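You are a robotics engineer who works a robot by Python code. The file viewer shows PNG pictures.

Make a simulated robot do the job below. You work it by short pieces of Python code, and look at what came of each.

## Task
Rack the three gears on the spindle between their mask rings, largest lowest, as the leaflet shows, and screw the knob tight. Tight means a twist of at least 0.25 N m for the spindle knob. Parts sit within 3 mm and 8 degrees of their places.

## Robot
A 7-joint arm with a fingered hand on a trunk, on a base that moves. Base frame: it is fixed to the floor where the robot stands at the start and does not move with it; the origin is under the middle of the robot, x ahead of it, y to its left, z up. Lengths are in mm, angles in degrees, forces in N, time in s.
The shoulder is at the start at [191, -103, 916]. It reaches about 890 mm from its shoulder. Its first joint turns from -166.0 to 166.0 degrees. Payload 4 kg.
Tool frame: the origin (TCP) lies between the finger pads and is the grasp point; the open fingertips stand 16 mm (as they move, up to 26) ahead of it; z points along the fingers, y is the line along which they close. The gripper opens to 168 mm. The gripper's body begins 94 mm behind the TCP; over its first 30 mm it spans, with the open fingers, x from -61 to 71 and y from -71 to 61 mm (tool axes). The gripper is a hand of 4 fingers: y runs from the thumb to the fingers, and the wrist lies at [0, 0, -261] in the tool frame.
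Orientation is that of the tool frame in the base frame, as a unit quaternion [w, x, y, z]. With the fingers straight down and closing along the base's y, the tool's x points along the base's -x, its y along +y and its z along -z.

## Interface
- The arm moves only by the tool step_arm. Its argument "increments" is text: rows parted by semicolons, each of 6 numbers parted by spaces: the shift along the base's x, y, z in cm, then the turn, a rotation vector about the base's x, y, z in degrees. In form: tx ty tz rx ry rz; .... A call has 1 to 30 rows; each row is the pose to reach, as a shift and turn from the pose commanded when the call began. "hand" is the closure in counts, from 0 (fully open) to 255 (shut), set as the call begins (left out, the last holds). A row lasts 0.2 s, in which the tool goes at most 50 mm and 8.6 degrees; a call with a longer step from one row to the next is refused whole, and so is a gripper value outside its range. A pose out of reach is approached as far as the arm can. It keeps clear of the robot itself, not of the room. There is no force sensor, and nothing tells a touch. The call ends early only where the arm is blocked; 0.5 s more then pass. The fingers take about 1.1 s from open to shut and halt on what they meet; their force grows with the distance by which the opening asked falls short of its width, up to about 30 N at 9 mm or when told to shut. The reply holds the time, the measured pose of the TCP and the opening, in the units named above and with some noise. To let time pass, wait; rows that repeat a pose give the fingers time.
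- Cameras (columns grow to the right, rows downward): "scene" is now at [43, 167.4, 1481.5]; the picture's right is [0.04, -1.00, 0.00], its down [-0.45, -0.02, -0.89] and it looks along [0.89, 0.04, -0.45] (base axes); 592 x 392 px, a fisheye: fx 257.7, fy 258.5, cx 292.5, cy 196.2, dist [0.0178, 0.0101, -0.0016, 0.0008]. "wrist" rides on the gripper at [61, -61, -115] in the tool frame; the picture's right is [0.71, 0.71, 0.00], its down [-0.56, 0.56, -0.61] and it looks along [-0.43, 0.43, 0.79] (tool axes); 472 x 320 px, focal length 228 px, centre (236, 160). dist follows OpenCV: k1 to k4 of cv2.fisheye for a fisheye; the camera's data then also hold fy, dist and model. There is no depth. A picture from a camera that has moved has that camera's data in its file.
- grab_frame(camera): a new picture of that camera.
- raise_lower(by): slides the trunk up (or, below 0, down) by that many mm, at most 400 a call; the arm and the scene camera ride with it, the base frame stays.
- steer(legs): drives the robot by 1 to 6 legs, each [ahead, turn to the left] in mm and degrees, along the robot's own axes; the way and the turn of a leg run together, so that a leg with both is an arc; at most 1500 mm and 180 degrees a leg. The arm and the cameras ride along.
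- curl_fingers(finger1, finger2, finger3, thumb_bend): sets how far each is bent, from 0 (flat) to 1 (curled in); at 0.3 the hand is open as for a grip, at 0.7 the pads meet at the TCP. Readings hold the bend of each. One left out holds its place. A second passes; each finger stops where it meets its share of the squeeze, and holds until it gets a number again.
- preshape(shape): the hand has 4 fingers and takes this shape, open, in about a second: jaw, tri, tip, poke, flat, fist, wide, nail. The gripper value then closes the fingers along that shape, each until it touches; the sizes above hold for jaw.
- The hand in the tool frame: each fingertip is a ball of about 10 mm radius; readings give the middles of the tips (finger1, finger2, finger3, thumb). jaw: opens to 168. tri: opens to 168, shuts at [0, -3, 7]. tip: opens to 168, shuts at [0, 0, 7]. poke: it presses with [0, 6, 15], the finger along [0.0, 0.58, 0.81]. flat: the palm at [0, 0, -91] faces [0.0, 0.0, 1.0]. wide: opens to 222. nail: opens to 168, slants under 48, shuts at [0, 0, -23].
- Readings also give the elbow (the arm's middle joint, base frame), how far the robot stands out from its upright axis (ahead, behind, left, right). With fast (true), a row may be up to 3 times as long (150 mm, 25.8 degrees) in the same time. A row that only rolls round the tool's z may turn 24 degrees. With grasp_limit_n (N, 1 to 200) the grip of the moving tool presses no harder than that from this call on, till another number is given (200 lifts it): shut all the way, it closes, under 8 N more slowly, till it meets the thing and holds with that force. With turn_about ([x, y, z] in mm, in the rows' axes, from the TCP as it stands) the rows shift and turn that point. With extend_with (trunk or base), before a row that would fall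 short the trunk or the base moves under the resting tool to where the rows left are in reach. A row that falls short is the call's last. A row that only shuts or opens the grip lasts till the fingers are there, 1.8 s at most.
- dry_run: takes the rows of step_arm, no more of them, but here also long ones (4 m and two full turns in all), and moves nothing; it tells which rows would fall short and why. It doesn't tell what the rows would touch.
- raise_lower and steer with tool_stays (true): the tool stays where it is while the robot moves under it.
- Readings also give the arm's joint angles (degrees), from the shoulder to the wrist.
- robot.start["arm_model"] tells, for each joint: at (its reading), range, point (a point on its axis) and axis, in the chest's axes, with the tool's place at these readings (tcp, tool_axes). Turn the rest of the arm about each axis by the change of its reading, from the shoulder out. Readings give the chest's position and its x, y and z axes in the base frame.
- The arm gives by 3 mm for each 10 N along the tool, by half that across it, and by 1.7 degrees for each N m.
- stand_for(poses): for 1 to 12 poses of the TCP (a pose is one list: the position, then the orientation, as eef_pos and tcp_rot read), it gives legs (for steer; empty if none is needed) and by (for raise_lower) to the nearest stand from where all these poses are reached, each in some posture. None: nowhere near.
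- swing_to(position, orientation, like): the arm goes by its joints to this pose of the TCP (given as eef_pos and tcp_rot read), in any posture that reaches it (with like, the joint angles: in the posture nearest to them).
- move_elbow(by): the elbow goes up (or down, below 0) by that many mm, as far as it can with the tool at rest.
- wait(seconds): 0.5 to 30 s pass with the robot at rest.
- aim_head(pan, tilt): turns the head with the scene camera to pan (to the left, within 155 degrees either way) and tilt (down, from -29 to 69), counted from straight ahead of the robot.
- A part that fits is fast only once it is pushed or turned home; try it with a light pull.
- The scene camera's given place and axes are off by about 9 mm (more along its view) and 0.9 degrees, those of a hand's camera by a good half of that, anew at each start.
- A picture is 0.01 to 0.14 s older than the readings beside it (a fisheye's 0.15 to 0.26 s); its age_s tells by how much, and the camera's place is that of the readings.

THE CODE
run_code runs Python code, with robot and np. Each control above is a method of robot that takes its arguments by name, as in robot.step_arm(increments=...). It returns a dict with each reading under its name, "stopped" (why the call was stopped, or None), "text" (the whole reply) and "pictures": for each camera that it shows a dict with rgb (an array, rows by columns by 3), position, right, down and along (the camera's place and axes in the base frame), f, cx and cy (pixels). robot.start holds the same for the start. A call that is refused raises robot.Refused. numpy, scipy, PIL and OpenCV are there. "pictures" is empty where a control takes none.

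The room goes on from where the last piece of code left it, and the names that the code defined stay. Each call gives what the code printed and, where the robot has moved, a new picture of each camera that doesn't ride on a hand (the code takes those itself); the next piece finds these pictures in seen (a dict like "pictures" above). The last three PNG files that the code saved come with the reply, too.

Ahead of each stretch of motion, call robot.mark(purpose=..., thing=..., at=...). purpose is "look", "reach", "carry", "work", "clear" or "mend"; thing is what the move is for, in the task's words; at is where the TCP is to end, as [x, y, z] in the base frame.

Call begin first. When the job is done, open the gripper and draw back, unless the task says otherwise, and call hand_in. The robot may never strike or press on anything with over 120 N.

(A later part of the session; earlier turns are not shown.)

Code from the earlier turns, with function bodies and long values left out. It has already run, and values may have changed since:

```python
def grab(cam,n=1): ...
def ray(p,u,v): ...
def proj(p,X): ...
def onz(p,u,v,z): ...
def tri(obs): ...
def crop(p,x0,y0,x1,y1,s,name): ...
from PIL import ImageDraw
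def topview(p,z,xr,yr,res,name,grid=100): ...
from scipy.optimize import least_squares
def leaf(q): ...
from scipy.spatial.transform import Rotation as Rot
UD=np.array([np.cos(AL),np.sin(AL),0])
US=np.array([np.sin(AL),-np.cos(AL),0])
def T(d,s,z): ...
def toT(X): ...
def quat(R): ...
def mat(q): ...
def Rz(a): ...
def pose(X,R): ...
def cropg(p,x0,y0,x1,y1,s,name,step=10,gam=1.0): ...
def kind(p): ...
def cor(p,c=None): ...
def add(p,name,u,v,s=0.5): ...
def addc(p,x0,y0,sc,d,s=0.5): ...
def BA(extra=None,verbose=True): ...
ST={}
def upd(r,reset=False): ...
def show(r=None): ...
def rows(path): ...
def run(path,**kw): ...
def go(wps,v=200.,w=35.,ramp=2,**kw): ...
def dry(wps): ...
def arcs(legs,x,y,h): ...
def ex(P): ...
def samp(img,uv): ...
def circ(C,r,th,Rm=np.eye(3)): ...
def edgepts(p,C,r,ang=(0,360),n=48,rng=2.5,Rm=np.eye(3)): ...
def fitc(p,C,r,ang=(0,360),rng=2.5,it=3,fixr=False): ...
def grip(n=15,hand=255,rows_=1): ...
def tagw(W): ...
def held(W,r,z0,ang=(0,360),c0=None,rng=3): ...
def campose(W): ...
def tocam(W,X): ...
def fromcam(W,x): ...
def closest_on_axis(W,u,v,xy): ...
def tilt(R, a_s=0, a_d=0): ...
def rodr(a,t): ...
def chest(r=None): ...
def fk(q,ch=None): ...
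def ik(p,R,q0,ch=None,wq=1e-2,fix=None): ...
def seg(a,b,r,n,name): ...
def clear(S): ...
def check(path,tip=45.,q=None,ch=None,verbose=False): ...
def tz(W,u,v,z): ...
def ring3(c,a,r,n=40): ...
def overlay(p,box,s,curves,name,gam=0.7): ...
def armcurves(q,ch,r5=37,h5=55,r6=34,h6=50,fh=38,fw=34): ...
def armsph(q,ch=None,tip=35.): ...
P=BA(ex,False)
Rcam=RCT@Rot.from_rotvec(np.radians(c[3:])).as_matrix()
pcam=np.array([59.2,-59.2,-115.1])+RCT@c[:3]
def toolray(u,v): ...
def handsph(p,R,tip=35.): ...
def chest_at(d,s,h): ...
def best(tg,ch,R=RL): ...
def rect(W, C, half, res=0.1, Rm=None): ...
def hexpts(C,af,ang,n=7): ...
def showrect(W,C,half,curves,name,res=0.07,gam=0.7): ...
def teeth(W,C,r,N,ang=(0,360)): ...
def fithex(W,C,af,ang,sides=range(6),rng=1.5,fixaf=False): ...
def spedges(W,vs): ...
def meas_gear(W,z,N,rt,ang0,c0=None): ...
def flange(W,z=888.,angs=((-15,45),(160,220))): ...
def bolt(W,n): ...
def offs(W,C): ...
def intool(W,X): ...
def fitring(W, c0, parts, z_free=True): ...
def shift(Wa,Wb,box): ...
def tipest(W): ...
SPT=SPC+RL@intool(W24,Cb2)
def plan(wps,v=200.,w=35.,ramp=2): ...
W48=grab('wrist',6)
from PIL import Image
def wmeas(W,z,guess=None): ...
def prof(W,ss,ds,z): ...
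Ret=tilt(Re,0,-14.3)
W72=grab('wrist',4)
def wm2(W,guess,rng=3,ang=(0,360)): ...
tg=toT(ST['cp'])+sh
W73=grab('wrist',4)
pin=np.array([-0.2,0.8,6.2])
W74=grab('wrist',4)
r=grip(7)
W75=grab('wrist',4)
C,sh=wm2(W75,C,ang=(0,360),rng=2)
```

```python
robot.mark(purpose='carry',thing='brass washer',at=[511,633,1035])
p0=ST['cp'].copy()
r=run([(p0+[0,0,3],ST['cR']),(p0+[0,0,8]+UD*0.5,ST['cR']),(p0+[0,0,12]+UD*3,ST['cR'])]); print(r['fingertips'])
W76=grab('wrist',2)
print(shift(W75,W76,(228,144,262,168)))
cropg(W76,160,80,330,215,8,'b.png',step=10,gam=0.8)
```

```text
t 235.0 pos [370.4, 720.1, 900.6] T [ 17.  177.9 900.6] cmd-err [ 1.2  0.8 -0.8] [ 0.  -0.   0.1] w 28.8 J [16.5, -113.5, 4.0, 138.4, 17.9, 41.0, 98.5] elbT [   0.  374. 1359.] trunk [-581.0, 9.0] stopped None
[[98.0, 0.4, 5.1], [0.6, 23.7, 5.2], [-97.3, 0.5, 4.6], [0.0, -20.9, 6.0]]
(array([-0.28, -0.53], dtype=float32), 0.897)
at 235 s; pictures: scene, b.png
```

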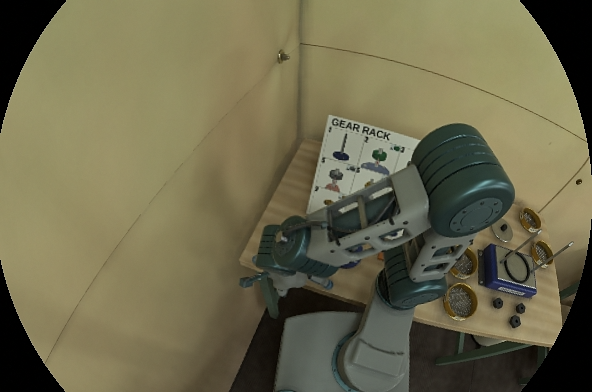

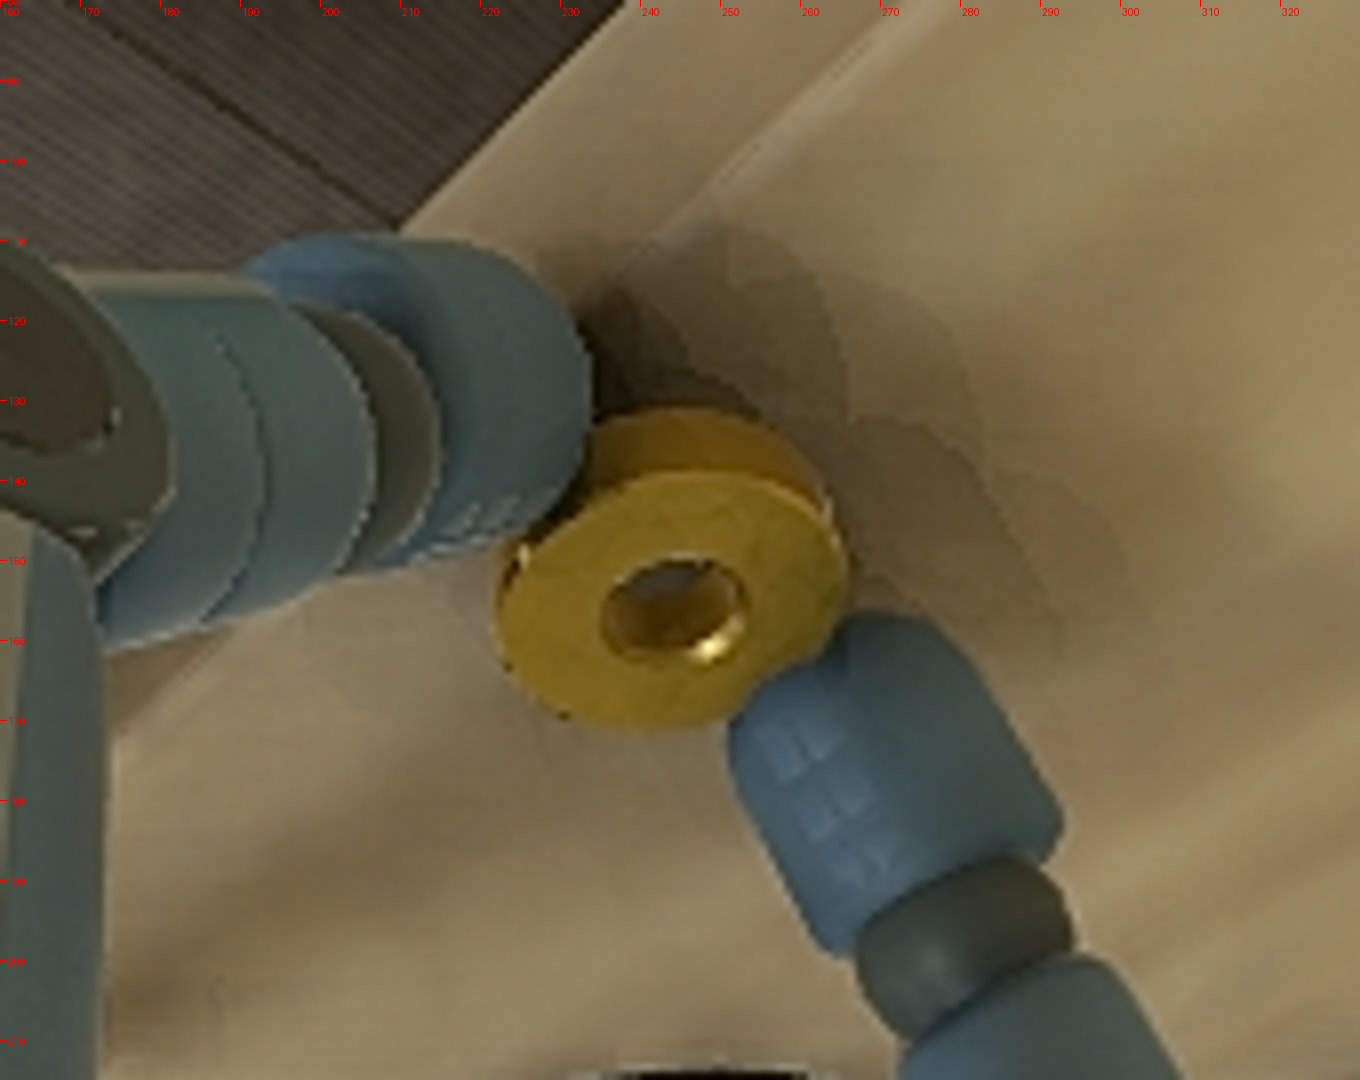

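```python
print('SPT',SPT,toT(np.array([SPT[0],SPT[1],1042])))
W77=grab('wrist',2); print('creep',shift(W76,W77,(228,144,262,168)))
wt0=np.array([-0.3,1.2,6.6])
off=Ret@wt0; tgt=np.array([SPT[0]-off[0],SPT[1]-off[1],1072.]); print(toT(tgt))
wps=[(T(50,180,935),None),(T(58,190,1045),None),(T(85,225,1074),None),(tgt,None)]
path=plan(wps,v=[90,150,130,110],w=35); print(len(path)); print(robot.dry_run(increments=rows(path))['text'])
check(path,25)
for p_,R_ in path:
    f=toT(p_+R_@np.array([-110,0,0.])); print(toT(p_).round(),f.round(),round(float(np.hypot(f[0]-134,f[1]-295))))
```

```text
SPT [ 511.77339856  634.52779684 1042.20777842] [ 134.33482077  294.31219629 1042.        ]
creep (array([-0.01, -0.  ], dtype=float32), 1.0)
[ 131.54180841  294.01219629 1072.        ]
15
every row is in reach
fingertips at the last pose, as now bent (base frame): [[488.0, 731.0, 1068.0], [533.0, 641.0, 1072.0], [534.0, 540.0, 1068.0], [492.0, 631.0, 1061.0]]
ikerr 0.0 q [  32. -109.  -27.  130.   48.   71.   43.] {'lwall': (93, 'cam', 0), 'bwall': (406, 'finger', 14), 'table': (2, 'tip', 0), 'leaf': (135, 'tip', 14), 'post': (303, 'upper', 14), 'spindle': (10, 'tip', 12)}
[ 19. 179. 904.] [ 19. 289. 904.] 116
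[ 27. 179. 913.] [ 27. 289. 913.] 107
[ 39. 180. 925.] [ 39. 290. 925.] 95
[ 48. 181. 942.] [ 48. 291. 942.] 86
[ 52. 183. 966.] [ 52. 293. 966.] 82
[ 54. 185. 994.] [ 54. 295. 994.] 80
[  57.  188. 1022.] [  57.  298. 1022.] 77
[  62.  196. 1045.] [  62.  306. 1045.] 72
[  73.  210. 1061.] [  73.  320. 1061.] 66
[  85.  226. 1071.] [  85.  336. 1071.] 64
[  97.  243. 1073.] [  97.  353. 1073.] 69
[ 109.  260. 1073.] [ 109.  370. 1073.] 79
[ 120.  278. 1072.] [ 120.  388. 1072.] 94
[ 129.  290. 1072.] [ 129.  400. 1072.] 105
[ 132.  294. 1072.] [ 132.  404. 1072.] 109
at 235 s; pictures: scene
```

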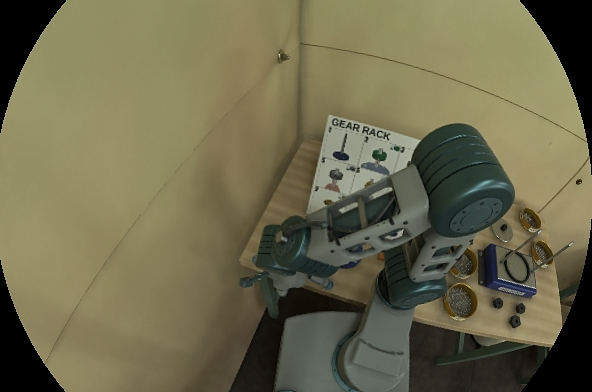

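```python
r=run(path); print(r['fingertips'])
W78=grab('wrist',4); print('creep',shift(W76,W78,(228,144,262,168)))
cropg(W78,0,0,472,320,3,'a.png',step=20,gam=0.8)
cropg(W78,170,50,320,200,8,'b.png',step=10,gam=0.8)
```

```text
t 238.4 pos [509.4, 634.0, 1072.6] T [ 131.9  294.3 1072.6] cmd-err [ 0.4 -0.2  0.6] [0.1 0.1 0.1] w 28.4 J [30.5, -107.9, -27.8, 130.2, 49.7, 71.2, 42.2] elbT [  11.  555. 1346.] trunk [-581.0, 9.0] stopped None
[[98.0, 0.4, 5.1], [0.6, 23.7, 5.2], [-96.8, 0.2, 4.8], [0.0, -20.9, 6.0]]
creep (array([-2.69,  3.77], dtype=float32), 0.368)
at 238 s; pictures: scene, a.png, b.png
```

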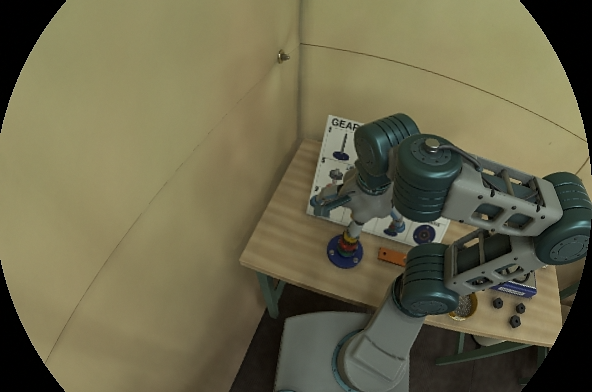

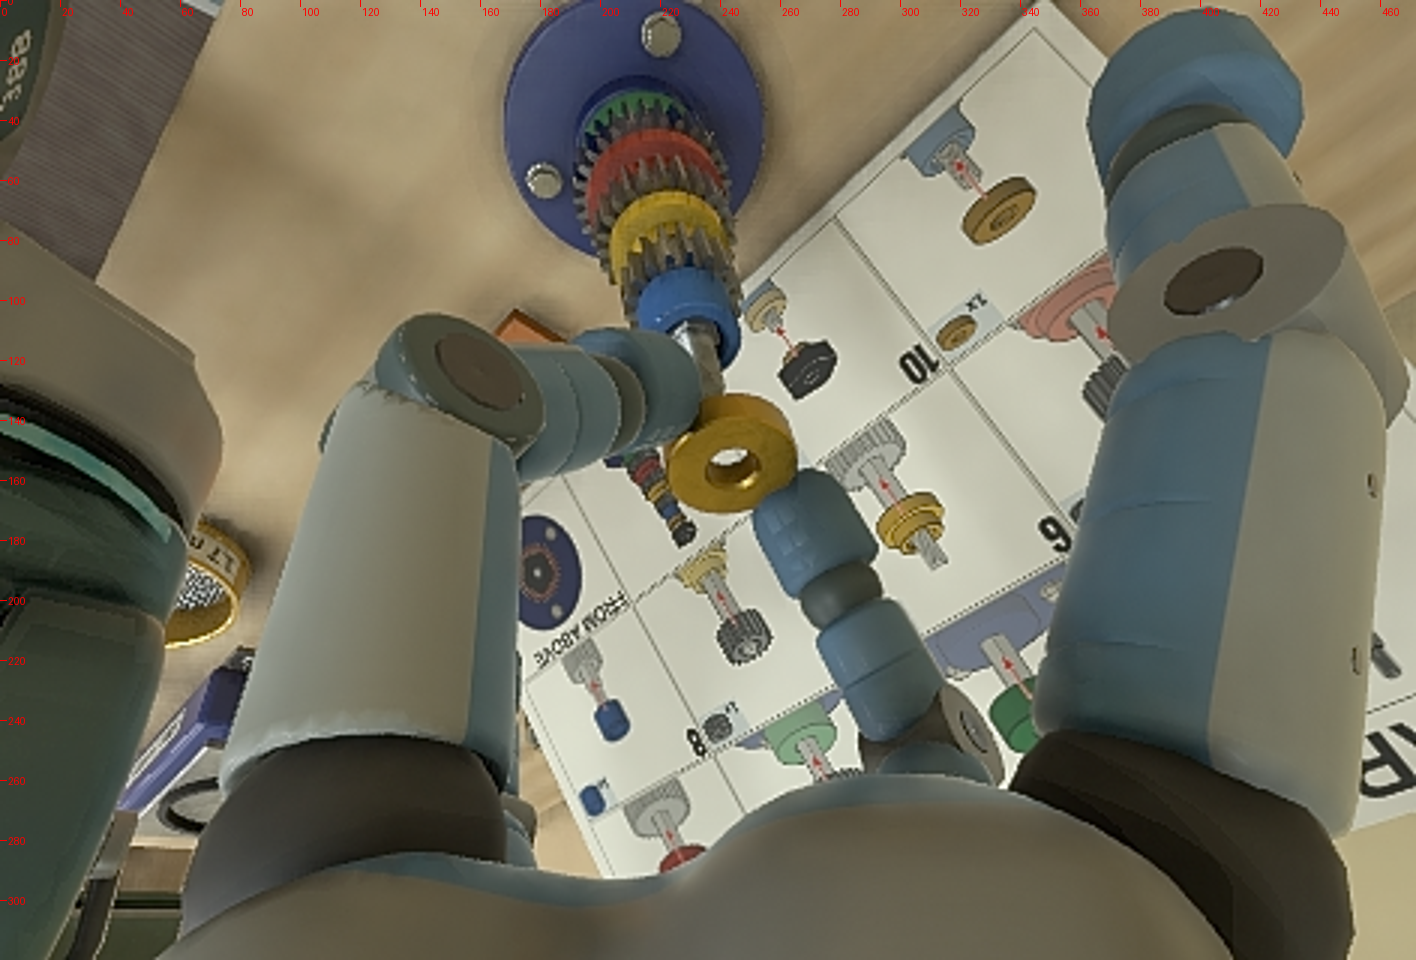

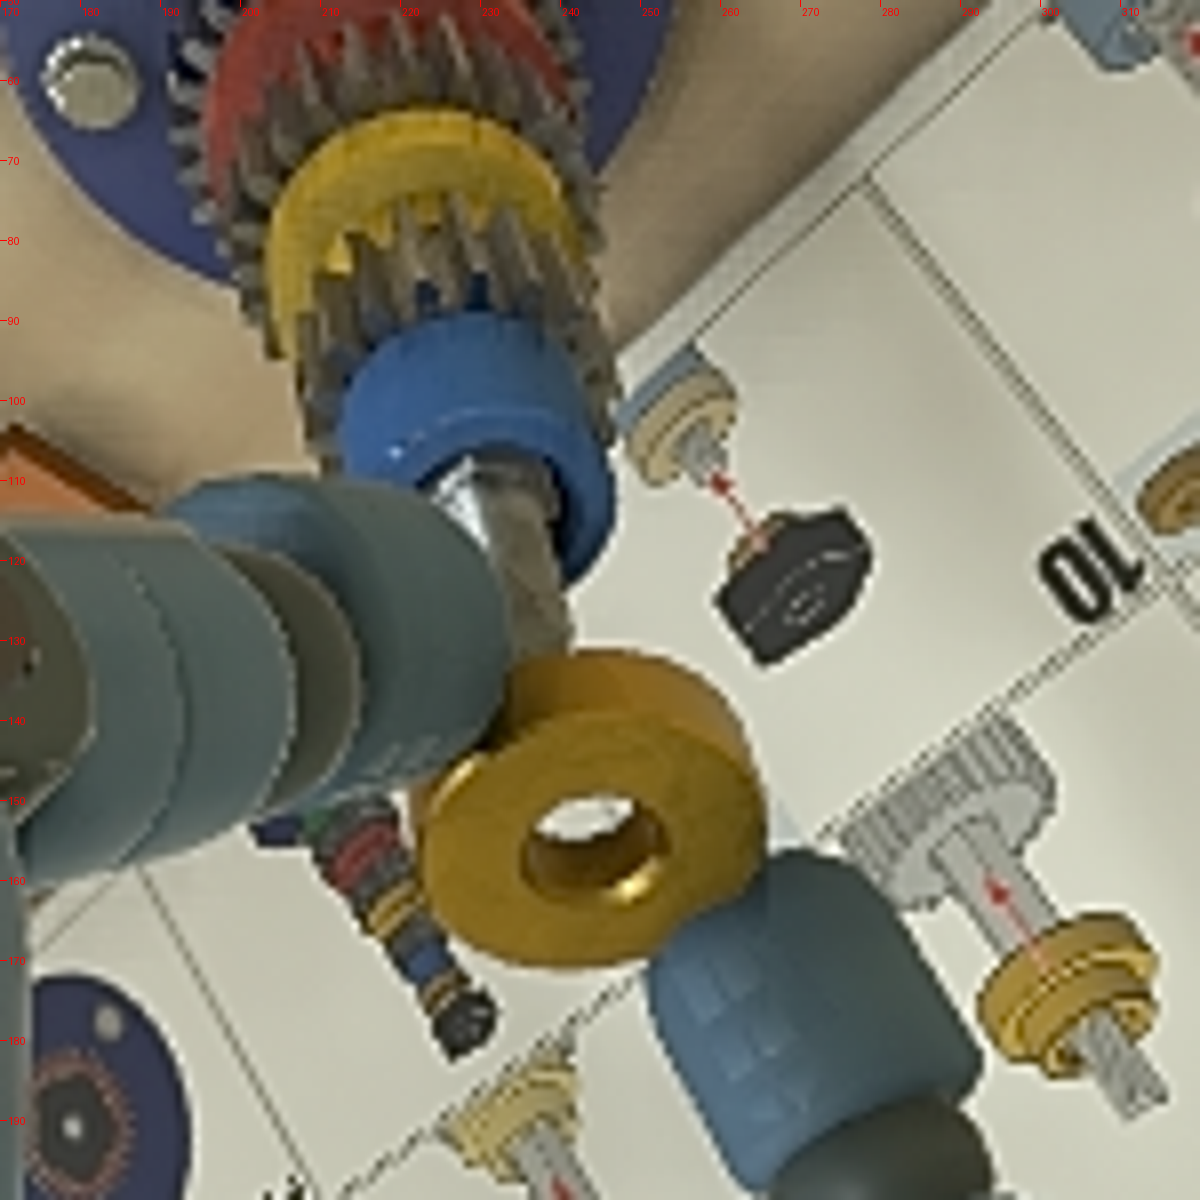

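```python
print({k:toT(v).round(1).tolist() for k,v in P.items()})
for n in ['W46','W47','W48']:
    Wx=globals()[n]; print(n,toT(Wx['position']).round(1))
    try: print(tipest(Wx), flange(Wx))
    except Exception as e: print(e)
cropg(W48,200,100,290,200,10,'a.png',step=10,gam=0.8)
```

```text
{'b1': [113.9, 330.0, 894.3], 'b2': [114.1, 260.6, 894.4], 'b3': [173.9, 296.5, 896.3], 'barL': [161.0, 407.1, 889.4], 'barR': [158.2, 547.4, 889.4], 'blue': [115.9, 990.6, 896.3], 'cornL': [6.0, 29.0, 880.5], 'cornR': [-1.8, 1141.0, 880.5], 'footR': [408.0, 573.7, 884.1], 'gl': [479.9, 228.8, 897.2], 'gm': [96.4, 76.7, 897.8], 'green': [76.7, 428.3, 895.0], 'gs': [164.5, 90.0, 898.3], 'kA': [48.3, 878.2, 900.2], 'kB': [95.4, 904.7, 900.1], 'kC': [94.9, 804.9, 900.3], 'leafBL': [218.5, 149.4, 882.3], 'leafBR': [216.7, 569.7, 883.2], 'leafTL': [369.2, 150.8, 1144.1], 'leafTR': [364.8, 571.5, 1144.6], 'red': [498.5, 537.7, 902.0], 'sp': [133.8, 295.2, 1042.2], 'yel': [109.4, 177.0, 898.4]}
W46 [ 134.9  379.4 1185.9]
(array([134.77246622, 294.7238117 ]), array([-0.12, -0.07])) (array([135.46, 295.89]), np.float64(52.24), np.float64(0.14))
W47 [ 135.6  381.3 1138.4]
(array([135.2396531 , 295.21134962]), array([ 0.22, -0.34])) (array([136.1 , 296.24]), np.float64(51.99), np.float64(0.16))
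W48 [ 135.6  381.3 1138.5]
(array([134.9830141 , 296.40073262]), array([-0.59,  2.2 ])) (array([135.44, 298.7 ]), np.float64(51.19), np.float64(0.43))
at 238 s; pictures: a.png
```

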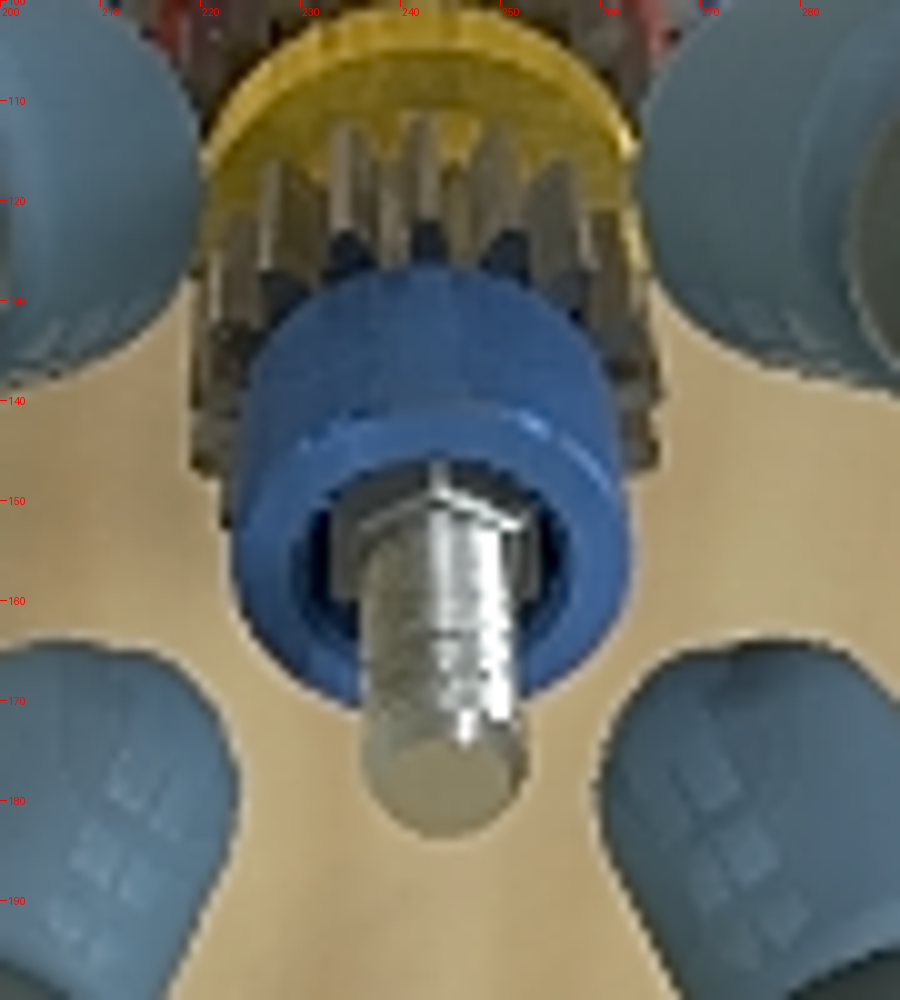

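```python
def fitw(W,C0,n0=(0,0),parts=None,it=5,free_tilt=True):
    # washer pose: top-face centre + lean (deg about US, UD)
    q=cor(W); x=np.concatenate([C0,n0]).astype(float)
    def RM(x): return Rot.from_rotvec(np.radians(x[3])*US+np.radians(x[4])*UD).as_matrix()
    for k in range(it):
        E=[edgepts(W,x[:3]+RM(x)@[0,0,dz],r,a,n=max(5,int((a[1]-a[0])/5)),rng=2.0 if k==0 else 1.2,Rm=RM(x)) for r,dz,a in parts]
        def f(x):
            out=[]; R=RM(x)
            for (r,dz,a),e in zip(parts,E):
                th=np.radians(np.arange(0,360,1.)); pts=proj(q,circ(x[:3]+R@[0,0,dz],r,th,R)); c=pts.mean(0)
                for p_ in e:
                    i=np.argmin(((pts-p_)**2).sum(1)); t=pts[(i+1)%360]-pts[i-1]; t/=np.linalg.norm(t); out.append((p_-pts[i])@[t[1],-t[0]])
            if not free_tilt: out+=list(10*(x[3:]-n0))
            return np.array(out)
        s=least_squares(f,x,loss='soft_l1',f_scale=0.2,x_scale=[1,1,1,2,2],diff_step=None); x=s.x
    return x,np.median(np.abs(s.fun)),E
def ovl(W,curves,box,s,name,pts=None):
    im=cropg(W,*box,s,None,gam=0.8); d=ImageDraw.Draw(im); q=cor(W)
    for X,col in curves:
        uv=(proj(q,X)-[box[0],box[1]])*s; d.line([tuple(p_) for p_ in uv],fill=col)
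    if pts is not None:
        for u,v in (pts-[box[0],box[1]])*s: d.ellipse([u-1.5,v-1.5,u+1.5,v+1.5],fill='cyan')
    im.save(name)
TH=np.radians(np.arange(0,361,5.))
pc,Rc=campose(W78); print('cam',toT(pc).round(1))
# which angles of circ() face where
for a in (0,90,180,270): print(a,proj(cor(W74),circ(T(13.2,175.5,888.2),15,np.radians([a]),np.eye(3))).round())
parts=[(15.0,0,(35,150)),(15.0,0,(215,345)),(15.0,-7.2,(100,150))]
for Wx,C0 in ((W74,T(13.2,175.5,888.2)),):
    print(fitw(Wx,C0,parts=[(15.0,0,(0,360))])[:2])
```

```text
cam [  35.8  229.8 1173.1]
0 [[254. 167.]]
90 [[263. 145.]]
180 [[232. 143.]]
270 [[225. 166.]]
(array([ 3.68594807e+02,  7.20855103e+02,  8.85983629e+02,  4.32922671e-01,
       -2.53282449e+00]), np.float64(0.18875108309881378))
at 238 s; pictures: none, as the robot has not moved
```

```python
parts=[(15.05,0,(62,335)),(15.05,-7.2,(95,160))]
for n,C0 in (('W72',T(13.5,176.7,888.2)),('W73',T(15.5,176.4,888.2)),('W74',T(13.2,175.5,888.2)),('W75',T(15.1,175.4,888.2))):
    Wx=globals()[n]; x,res,E=fitw(Wx,C0,parts=parts); print(n,toT(x[:3]).round(1),x[3:].round(1),res.round(2),'intool',intool(Wx,x[:3]).round(1))
x75=x; t75=intool(W75,x[:3])
for n in ('W76','W78'):
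    Wx=globals()[n]; pc,Rc=campose(Wx); C0=pc+Rc@(Rcam.T@(t75-pcam))
    x,res,E=fitw(Wx,C0,parts=parts); print(n,toT(x[:3]).round(1),x[3:].round(1),res.round(2),'intool',intool(Wx,x[:3]).round(1))
xw=x
Rm=Rot.from_rotvec(np.radians(x[3])*US+np.radians(x[4])*UD).as_matrix()
print('flange',flange(W78,angs=((60,110),(170,290))))
print('bolts',bolt(W78,'b1').round(1),bolt(W78,'b2').round(1))
for n in ('W46','W47'): print(n,[bolt(globals()[n],b).round(1) for b in('b1','b2','b3')], flange(globals()[n]))
sp=T(134.3,294.8,0)
ovl(W78,[(circ(x[:3],15.05,TH,Rm),'red'),(circ(x[:3]+Rm@[0,0,-7.2],15.05,TH,Rm),'red'),(circ(sp+[0,0,1041],4.6,TH,np.eye(3)),'lime'),(circ(sp+[0,0,1021],4.6,TH,np.eye(3)),'lime'),(circ(sp+[0,0,1021],12.6,TH,np.eye(3)),'lime'),(circ(sp+[0,0,1004],12.6,TH,np.eye(3)),'lime')],(195,75,285,185),11,'b.png',np.concatenate(E))
```

```text
W72 [ 12.6 176.2 889.3] [-1.   0.5] 0.1 intool [-0.5 -5.5 25.6]
W73 [ 16.2 176.5 887.4] [-2.1 -3. ] 0.29 intool [-0.5  2.7 10.4]
W74 [ 14.6 176.1 886.8] [-1.4 -2.8] 0.32 intool [-0.6  2.2  4. ]
W75 [ 14.6 174.9 888.9] [ 0.2 -1.7] 0.28 intool [0.3 2.1 1.8]
W76 [ 17.5 176.3 898.5] [ 0.3 -1.6] 0.31 intool [0.1 1.5 2.4]
W78 [ 132.5  291.2 1069.9] [-0.4 -3.5] 0.21 intool [0.  1.9 3.1]
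flange (array([131.82, 293.34]), np.float64(51.91), np.float64(0.19))
bolts [110.9 328.1] [111.7 258.2]
W46 [array([115.1, 331. ]), array([114.4, 260. ]), array([176.6, 295.3])] (array([135.46, 295.89]), np.float64(52.24), np.float64(0.14))
W47 [array([115.9, 331.3]), array([116.7, 264. ]), array([176.5, 296.3])] (array([136.1 , 296.24]), np.float64(51.99), np.float64(0.16))
at 238 s; pictures: b.png
```

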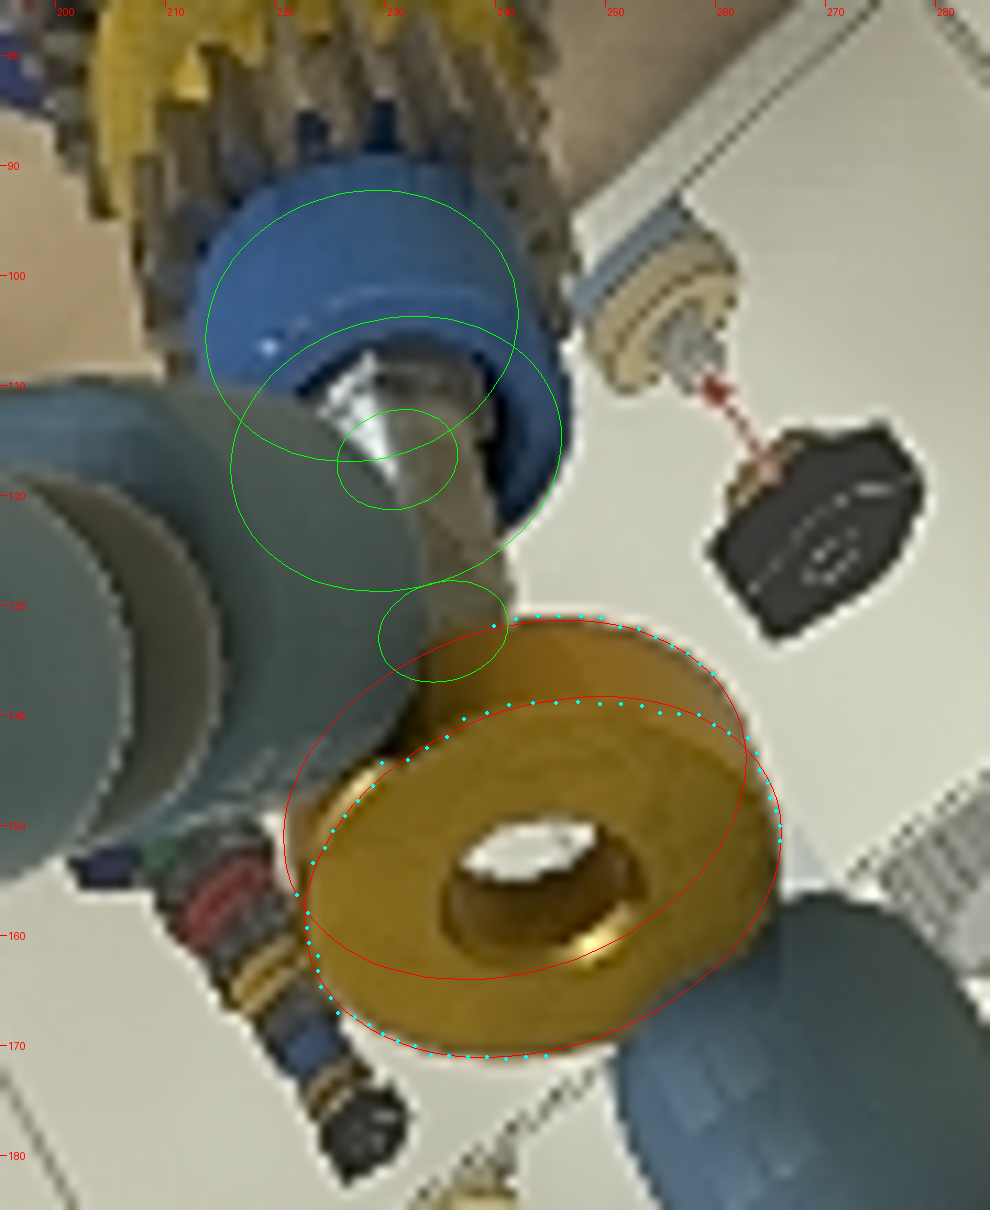

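```python
def fitparts(W,C0,parts,zfix=None,it=4,freer=False):
    q=cor(W); C=np.array(C0,float); dr=0.
    for k in range(it):
        E=[edgepts(W,C+[0,0,dz],r+dr,a,n=max(5,int((a[1]-a[0])/5)),rng=3 if k==0 else 1.3) for r,dz,a in parts]
        def f(x):
            out=[]; z=x[2] if zfix is None else zfix
            for (r,dz,a),e in zip(parts,E):
                X=np.array([onz(q,u,v,z+dz) for u,v in e]); out.append(np.hypot(X[:,0]-x[0],X[:,1]-x[1])-r-(x[3] if freer else 0))
            return np.concatenate(out)
        s=least_squares(f,np.r_[C,dr],loss='soft_l1',f_scale=0.15); C=s.x[:3].copy(); dr=s.x[3] if freer else 0
        if zfix is not None: C[2]=zfix
    return C,dr,np.median(np.abs(s.fun)),np.concatenate(E)
for a in (0,90,180,270): print(a,proj(cor(W48),circ(T(134.8,295,1021),13,np.radians([a]),np.eye(3))).round(),proj(cor(W78),circ(T(133,294,1021),13,np.radians([a]),np.eye(3))).round())
Cb,dr,res,e1=fitparts(W48,T(135,295.5,1021),[(13,0,(0,75)),(13,0,(135,205))],zfix=1021,freer=True); print('blue top',toT(Cb).round(2),13+dr,res)
Ct,dr2,res,e2=fitparts(W48,T(135,295.5,1041),[(4.6,0,(0,50)),(4.6,0,(160,200))],zfix=1040.8,freer=True); print('tip',toT(Ct).round(2),4.6+dr2,res)
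print(tz(W48,244.4,178.2,1042.2))
ovl(W48,[(circ(Cb,13+dr,TH,np.eye(3)),'red'),(circ(Cb-[0,0,16.5],13+dr,TH,np.eye(3)),'red'),(circ(Ct,4.6+dr2,TH,np.eye(3)),'lime'),(circ(Ct-[0,0,20],4.6+dr2,TH,np.eye(3)),'lime')],(200,100,290,200),10,'a.png',np.concatenate([e1,e2]))
```

```text
0 [[226. 154.]] [[239. 125.]]
90 [[240. 172.]] [[244. 107.]]
180 [[263. 161.]] [[222. 105.]]
270 [[249. 142.]] [[218. 123.]]
blue top [ 135.68  295.7  1021.  ] 13.517386145759515 0.07003499555147163
tip [ 135.24  295.88 1040.8 ] 5.114021476525635 0.05776850716602544
[ 135.3  295.5 1042.2]
at 238 s; pictures: a.png
```

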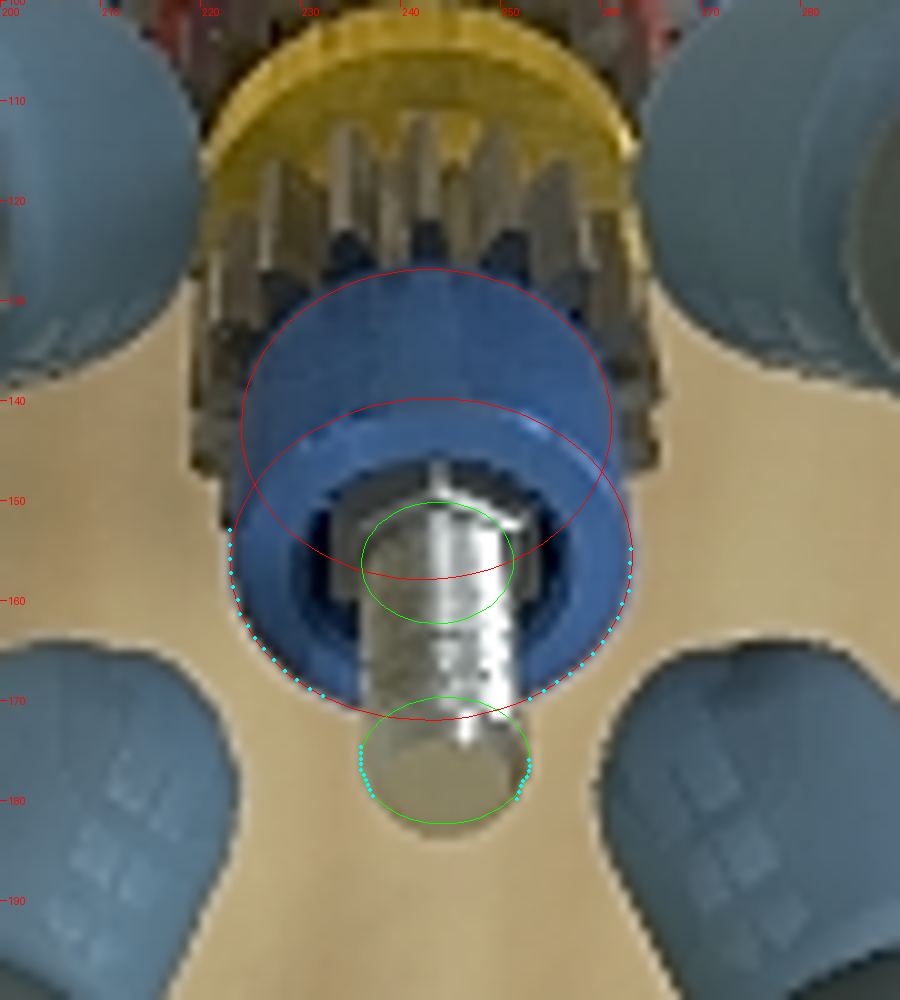

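```python
bp=[(13.5,0,(5,80)),(13.5,-16.5,(105,225))]
for zf in (1021,None):
    Cb,_,res,e1=fitparts(W78,T(133,294,1021),bp,zfix=zf); print('blue',toT(Cb).round(2),res)
Cb,_,res,e1=fitparts(W78,T(133,294,1021),bp,zfix=1021)
Ct=Cb+UD*-0.4+US*0.1+[0,0,19.8]
ovl(W78,[(circ(Cb,13.5,TH,np.eye(3)),'red'),(circ(Cb-[0,0,16.5],13.5,TH,np.eye(3)),'red'),(circ(Ct,5.1,TH,np.eye(3)),'lime'),(circ(Ct-[0,0,20],5.1,TH,np.eye(3)),'lime')],(195,75,285,185),11,'b.png',e1)
# pose of that picture against the commanded pose
pc,Rc=campose(W78); pcm=ST['cp']+ST['cR']@pcam; Rcm=ST['cR']@Rcam
print('cam minus commanded',(toT(pc)-toT(pcm)).round(2),np.degrees(Rot.from_matrix(Rc@Rcm.T).as_rotvec()).round(2))
for i in range(3):
    p_=grab('wrist',1); a,b=campose(p_); print((toT(a)-toT(pcm)).round(2),np.degrees(Rot.from_matrix(b@Rcm.T).as_rotvec()).round(2))
for tt in ([-0.1,0.2,2.3],[0.1,1.5,2.4],[0,1.9,3.1]):
    print(tt,toT(pc+Rc@(Rcam.T@(np.array(tt)-pcam))).round(2))
```

```text
blue [ 132.7   293.23 1021.  ] 0.09648285094166198
blue [ 132.26  293.01 1021.75] 0.09308136100315778
cam minus commanded [-1.48 -2.7   0.7 ] [ 0.06  0.08 -0.05]
[-1.48 -2.7   0.7 ] [ 0.06  0.08 -0.05]
[-1.48 -2.7   0.7 ] [ 0.06  0.08 -0.05]
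[-1.48 -2.7   0.7 ] [ 0.06  0.08 -0.05]
[-0.1, 0.2, 2.3] [ 130.65  291.36 1070.33]
[0.1, 1.5, 2.4] [ 131.93  291.17 1070.55]
[0, 1.9, 3.1] [ 132.49  291.27 1069.97]
at 238 s; pictures: b.png
```

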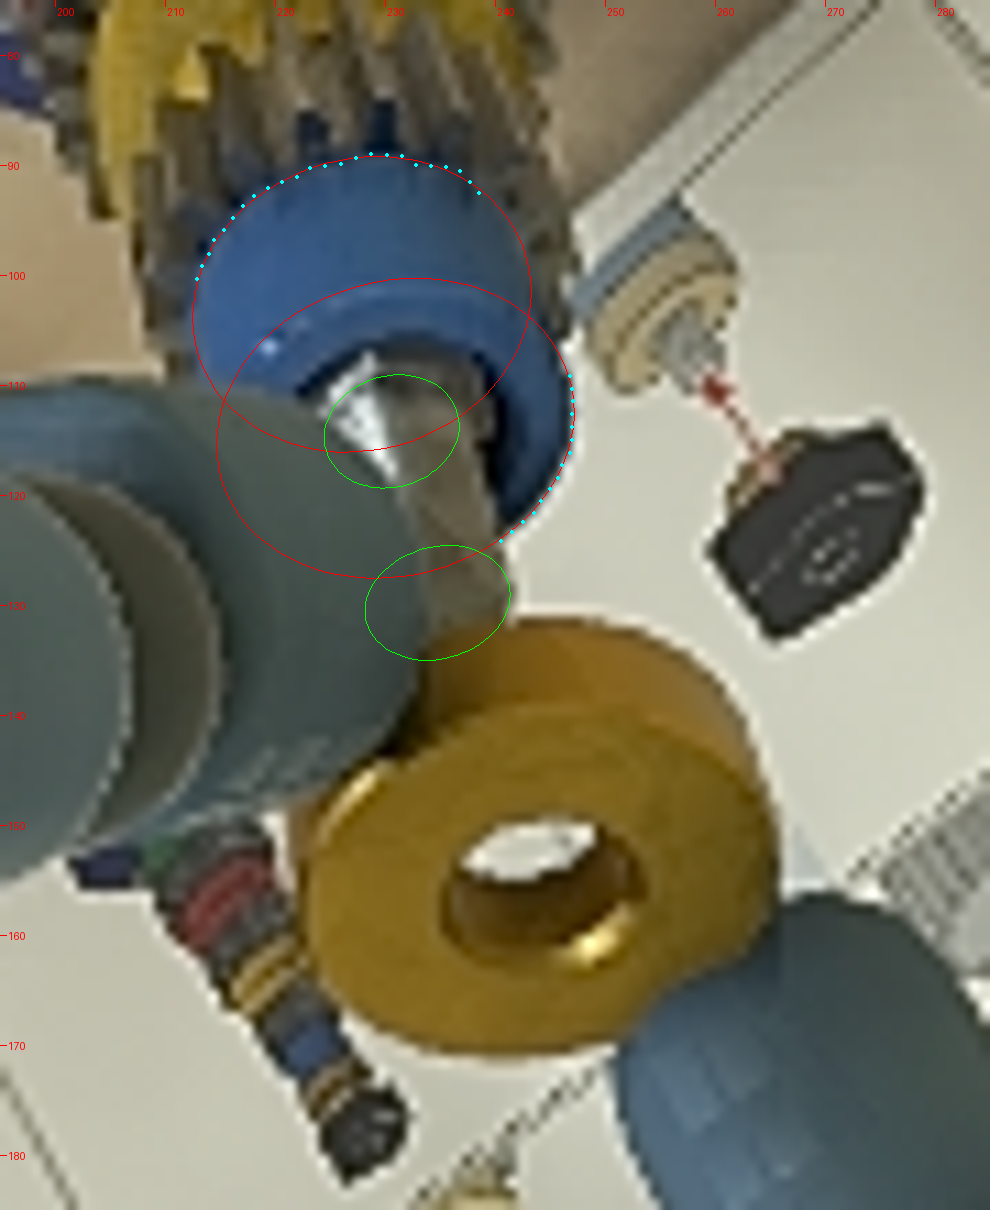

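```python
c=toT(ST['cp'])
r=go([(T(c[0]+0.2,c[1]+2.0,1056),None)],v=30); print(r['fingertips'])
W79=grab('wrist',4)
pc,Rc=campose(W79); print('cam minus commanded',(toT(pc)-toT(ST['cp']+ST['cR']@pcam)).round(2))
tw=np.array([0.2,1.7,2.7]); Cw=pc+Rc@(Rcam.T@(tw-pcam))
x,res,E=fitw(W79,Cw,parts=parts); print('washer',toT(Cw).round(2),'fit',toT(x[:3]).round(1),x[3:].round(1),intool(W79,x[:3]).round(1))
g=toT(Cw)
bp=[(13.5,0,(70,150)),(13.5,-16.5,(105,170))]
print('flange',flange(W79,angs=((60,110),(170,290))),'bolts',bolt(W79,'b1').round(1),bolt(W79,'b2').round(1))
Cb,_,res,e1=fitparts(W79,T(g[0],g[1],1021),[(13.5,-16.5,(95,190))],zfix=1021); print('blue',toT(Cb).round(2),res)
Ct=Cb+[0,0,19.8]
ovl(W79,[(circ(Cb,13.5,TH,np.eye(3)),'red'),(circ(Cb-[0,0,16.5],13.5,TH,np.eye(3)),'red'),(circ(Ct,5.1,TH,np.eye(3)),'lime'),(circ(Ct-[0,0,20],5.1,TH,np.eye(3)),'lime')],(195,75,285,185),11,'b.png',e1)
```

```text
t 239.8 pos [510.8, 633.5, 1057.1] T [ 133.1  295.1 1057.1] cmd-err [1.1 1.2 1.1] [ 0.  -0.  -0.1] w 28.4 J [29.5, -104.9, -29.3, 134.4, 43.4, 68.9, 46.8] elbT [   9.  559. 1343.] trunk [-581.0, 9.0] stopped None
[[98.0, 0.4, 5.1], [0.6, 23.7, 5.2], [-96.8, 0.2, 4.8], [0.0, -20.9, 6.0]]
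cam minus commanded [-1.32 -4.09 -0.32]
washer [ 132.82  291.65 1053.53] fit [ 130.7  290.9 1055.5] [1.2 0.1] [0.9 0.1 0.3]
flange (array([131.4, 292.3]), np.float64(51.74), np.float64(0.23)) bolts [110.5 326.5] [111.  257.4]
blue [ 131.86  291.82 1021.  ] 0.14072148994182676
at 240 s; pictures: scene, b.png
```

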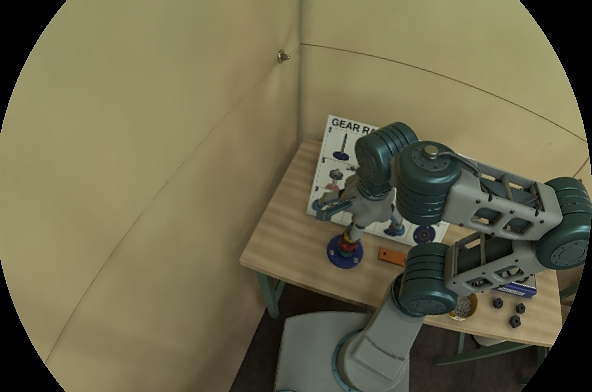

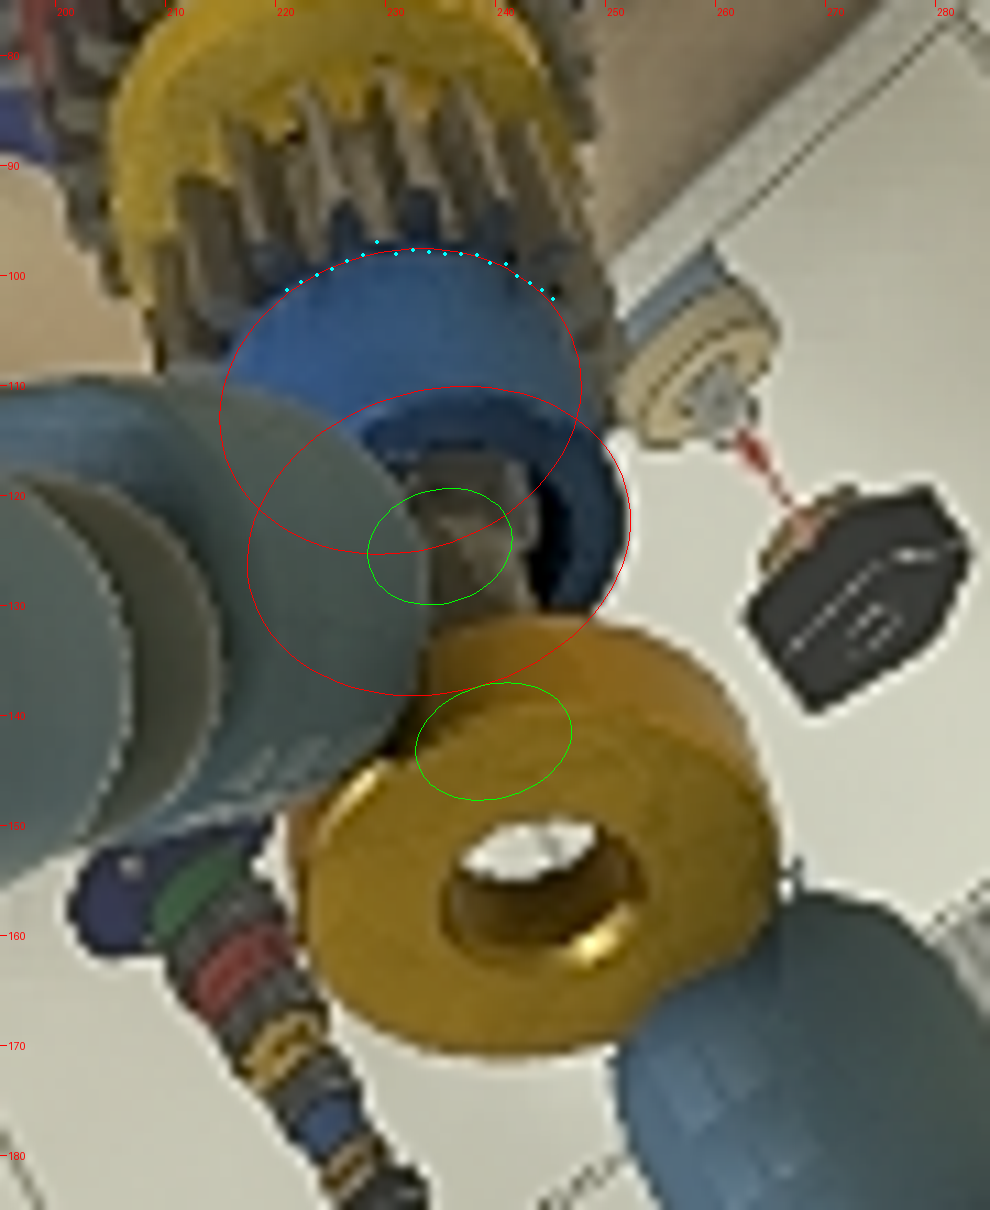

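```python
c=toT(ST['cp'])
r=go([(T(c[0]-0.3,c[1]+0.5,1054.5),None),(T(c[0]-0.3,c[1]+0.5,1048.5),None)],v=10); print(r['fingertips'])
W80=grab('wrist',4)
print('creep',shift(W79,W80,(226,140,262,168)))
cropg(W80,195,85,285,185,11,'b.png',gam=0.8)
```

```text
t 241.3 pos [510.7, 634.6, 1049.1] T [ 133.3  294.  1049.1] cmd-err [1.2 2.9 0.6] [ 0.1  0.1 -0.2] w 27.2 J [29.2, -104.0, -29.8, 136.2, 40.9, 67.9, 49.0] elbT [  10.  560. 1343.] trunk [-581.0, 9.0] stopped None
[[98.0, 0.4, 5.1], [-0.8, 23.0, 7.2], [-96.8, 0.2, 4.8], [0.0, -20.9, 6.0]]
creep (array([ 1.24, -1.54], dtype=float32), 0.41)
at 241 s; pictures: scene, b.png
```

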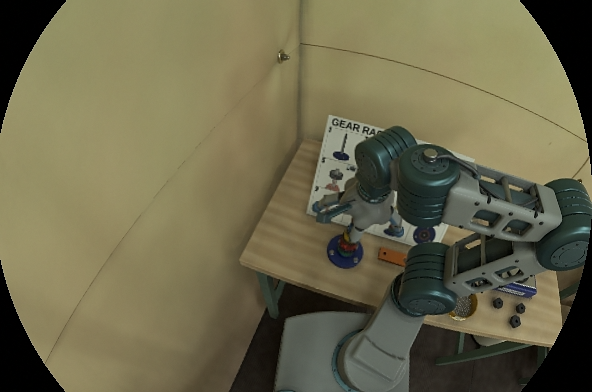

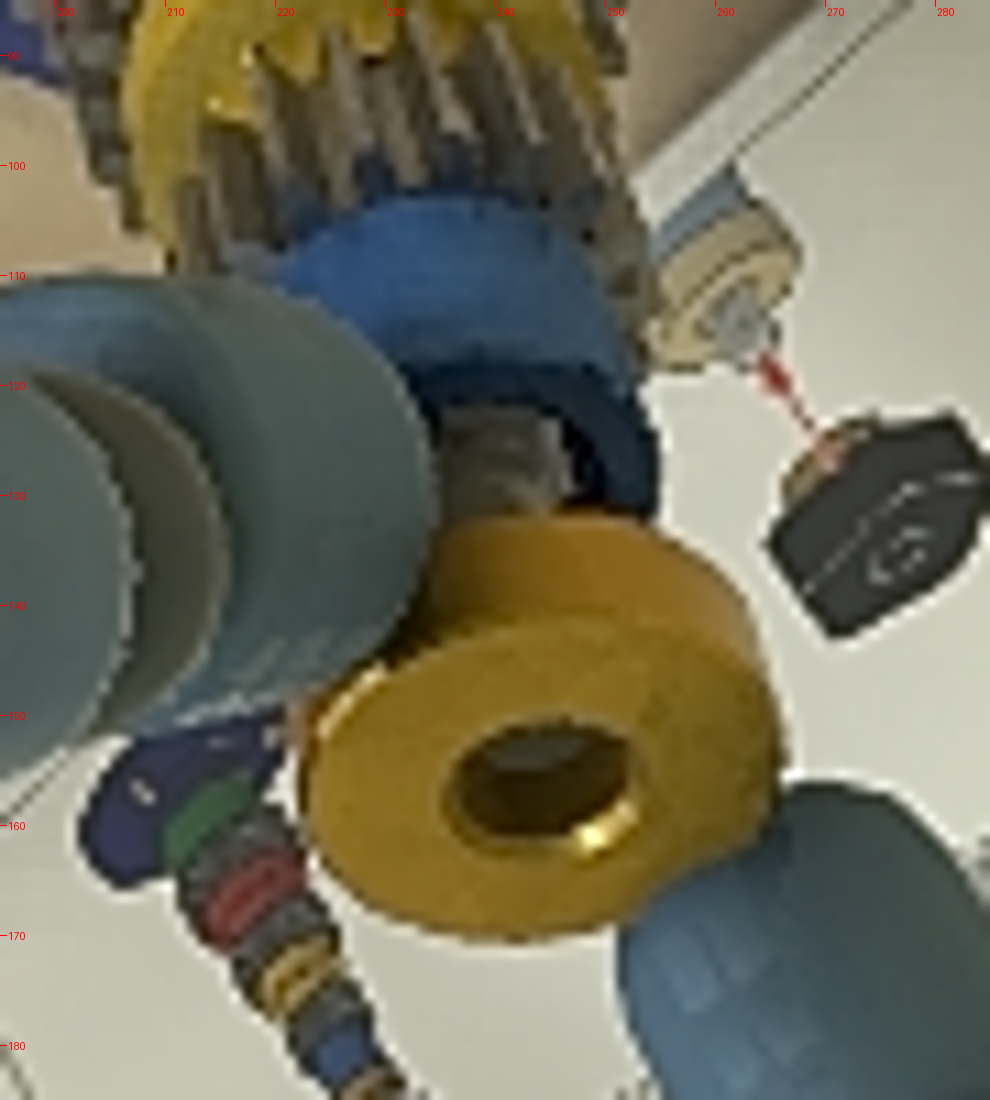

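```python
pc,Rc=campose(W80); print('cam minus commanded',(toT(pc)-toT(ST['cp']+ST['cR']@pcam)).round(2))
Cw=pc+Rc@(Rcam.T@(tw-pcam))
x,res,E=fitw(W80,Cw,n0=(-4,-4),parts=parts); print('washer',toT(Cw).round(2),'fit',toT(x[:3]).round(1),x[3:].round(1),intool(W80,x[:3]).round(1),res)
Rm=Rot.from_rotvec(np.radians(x[3])*US+np.radians(x[4])*UD).as_matrix(); nrm=Rm[:,2]; print('normal d,s',nrm@UD,nrm@US)
print('flange',flange(W80,angs=((60,110),(170,290))),'bolts',bolt(W80,'b1').round(1),bolt(W80,'b2').round(1))
g=toT(Cw)
Cb,_,res,e1=fitparts(W80,T(g[0],g[1],1021),[(13.5,-16.5,(95,180)),(13.5,0,(65,90))],zfix=1021); print('blue',toT(Cb).round(2),res)
Ct=Cb+[0,0,19.8]
ovl(W80,[(circ(Cb,13.5,TH,np.eye(3)),'red'),(circ(Cb-[0,0,16.5],13.5,TH,np.eye(3)),'red'),(circ(Ct,5.1,TH,np.eye(3)),'lime'),(circ(Ct+[0,0,1.4],3.8,TH,np.eye(3)),'lime'),(circ(x[:3],15.05,TH,Rm),'red'),(circ(x[:3],5.4,TH,Rm),'white'),(circ(x[:3]-8*nrm,5.4,TH,Rm),'white')],(210,100,275,178),15,'b.png',np.concatenate(E+[e1]))
a=cropg(W79,230,143,258,167,24,None,gam=0.6); b=cropg(W80,230,143,258,167,24,None,gam=0.5)
im=Image.new('RGB',(1344,576)); im.paste(a,(0,0)); im.paste(b,(672,0)); im.save('a.png')
```

```text
cam minus commanded [-1.52 -3.8  -0.11]
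washer [ 132.14  292.57 1046.13] fit [ 129.9  291.5 1049.1] [0.2 5.6] [ 1.3  0.3 -0.7] 0.390297299115096
normal d,s -0.004203293895786451 0.0971462206155016
flange (array([131.31, 292.5 ]), np.float64(51.75), np.float64(0.21)) bolts [110.3 326.6] [110.7 257.6]
blue [ 131.43  292.15 1021.  ] 0.16414499849260356
at 241 s; pictures: b.png, a.png
```

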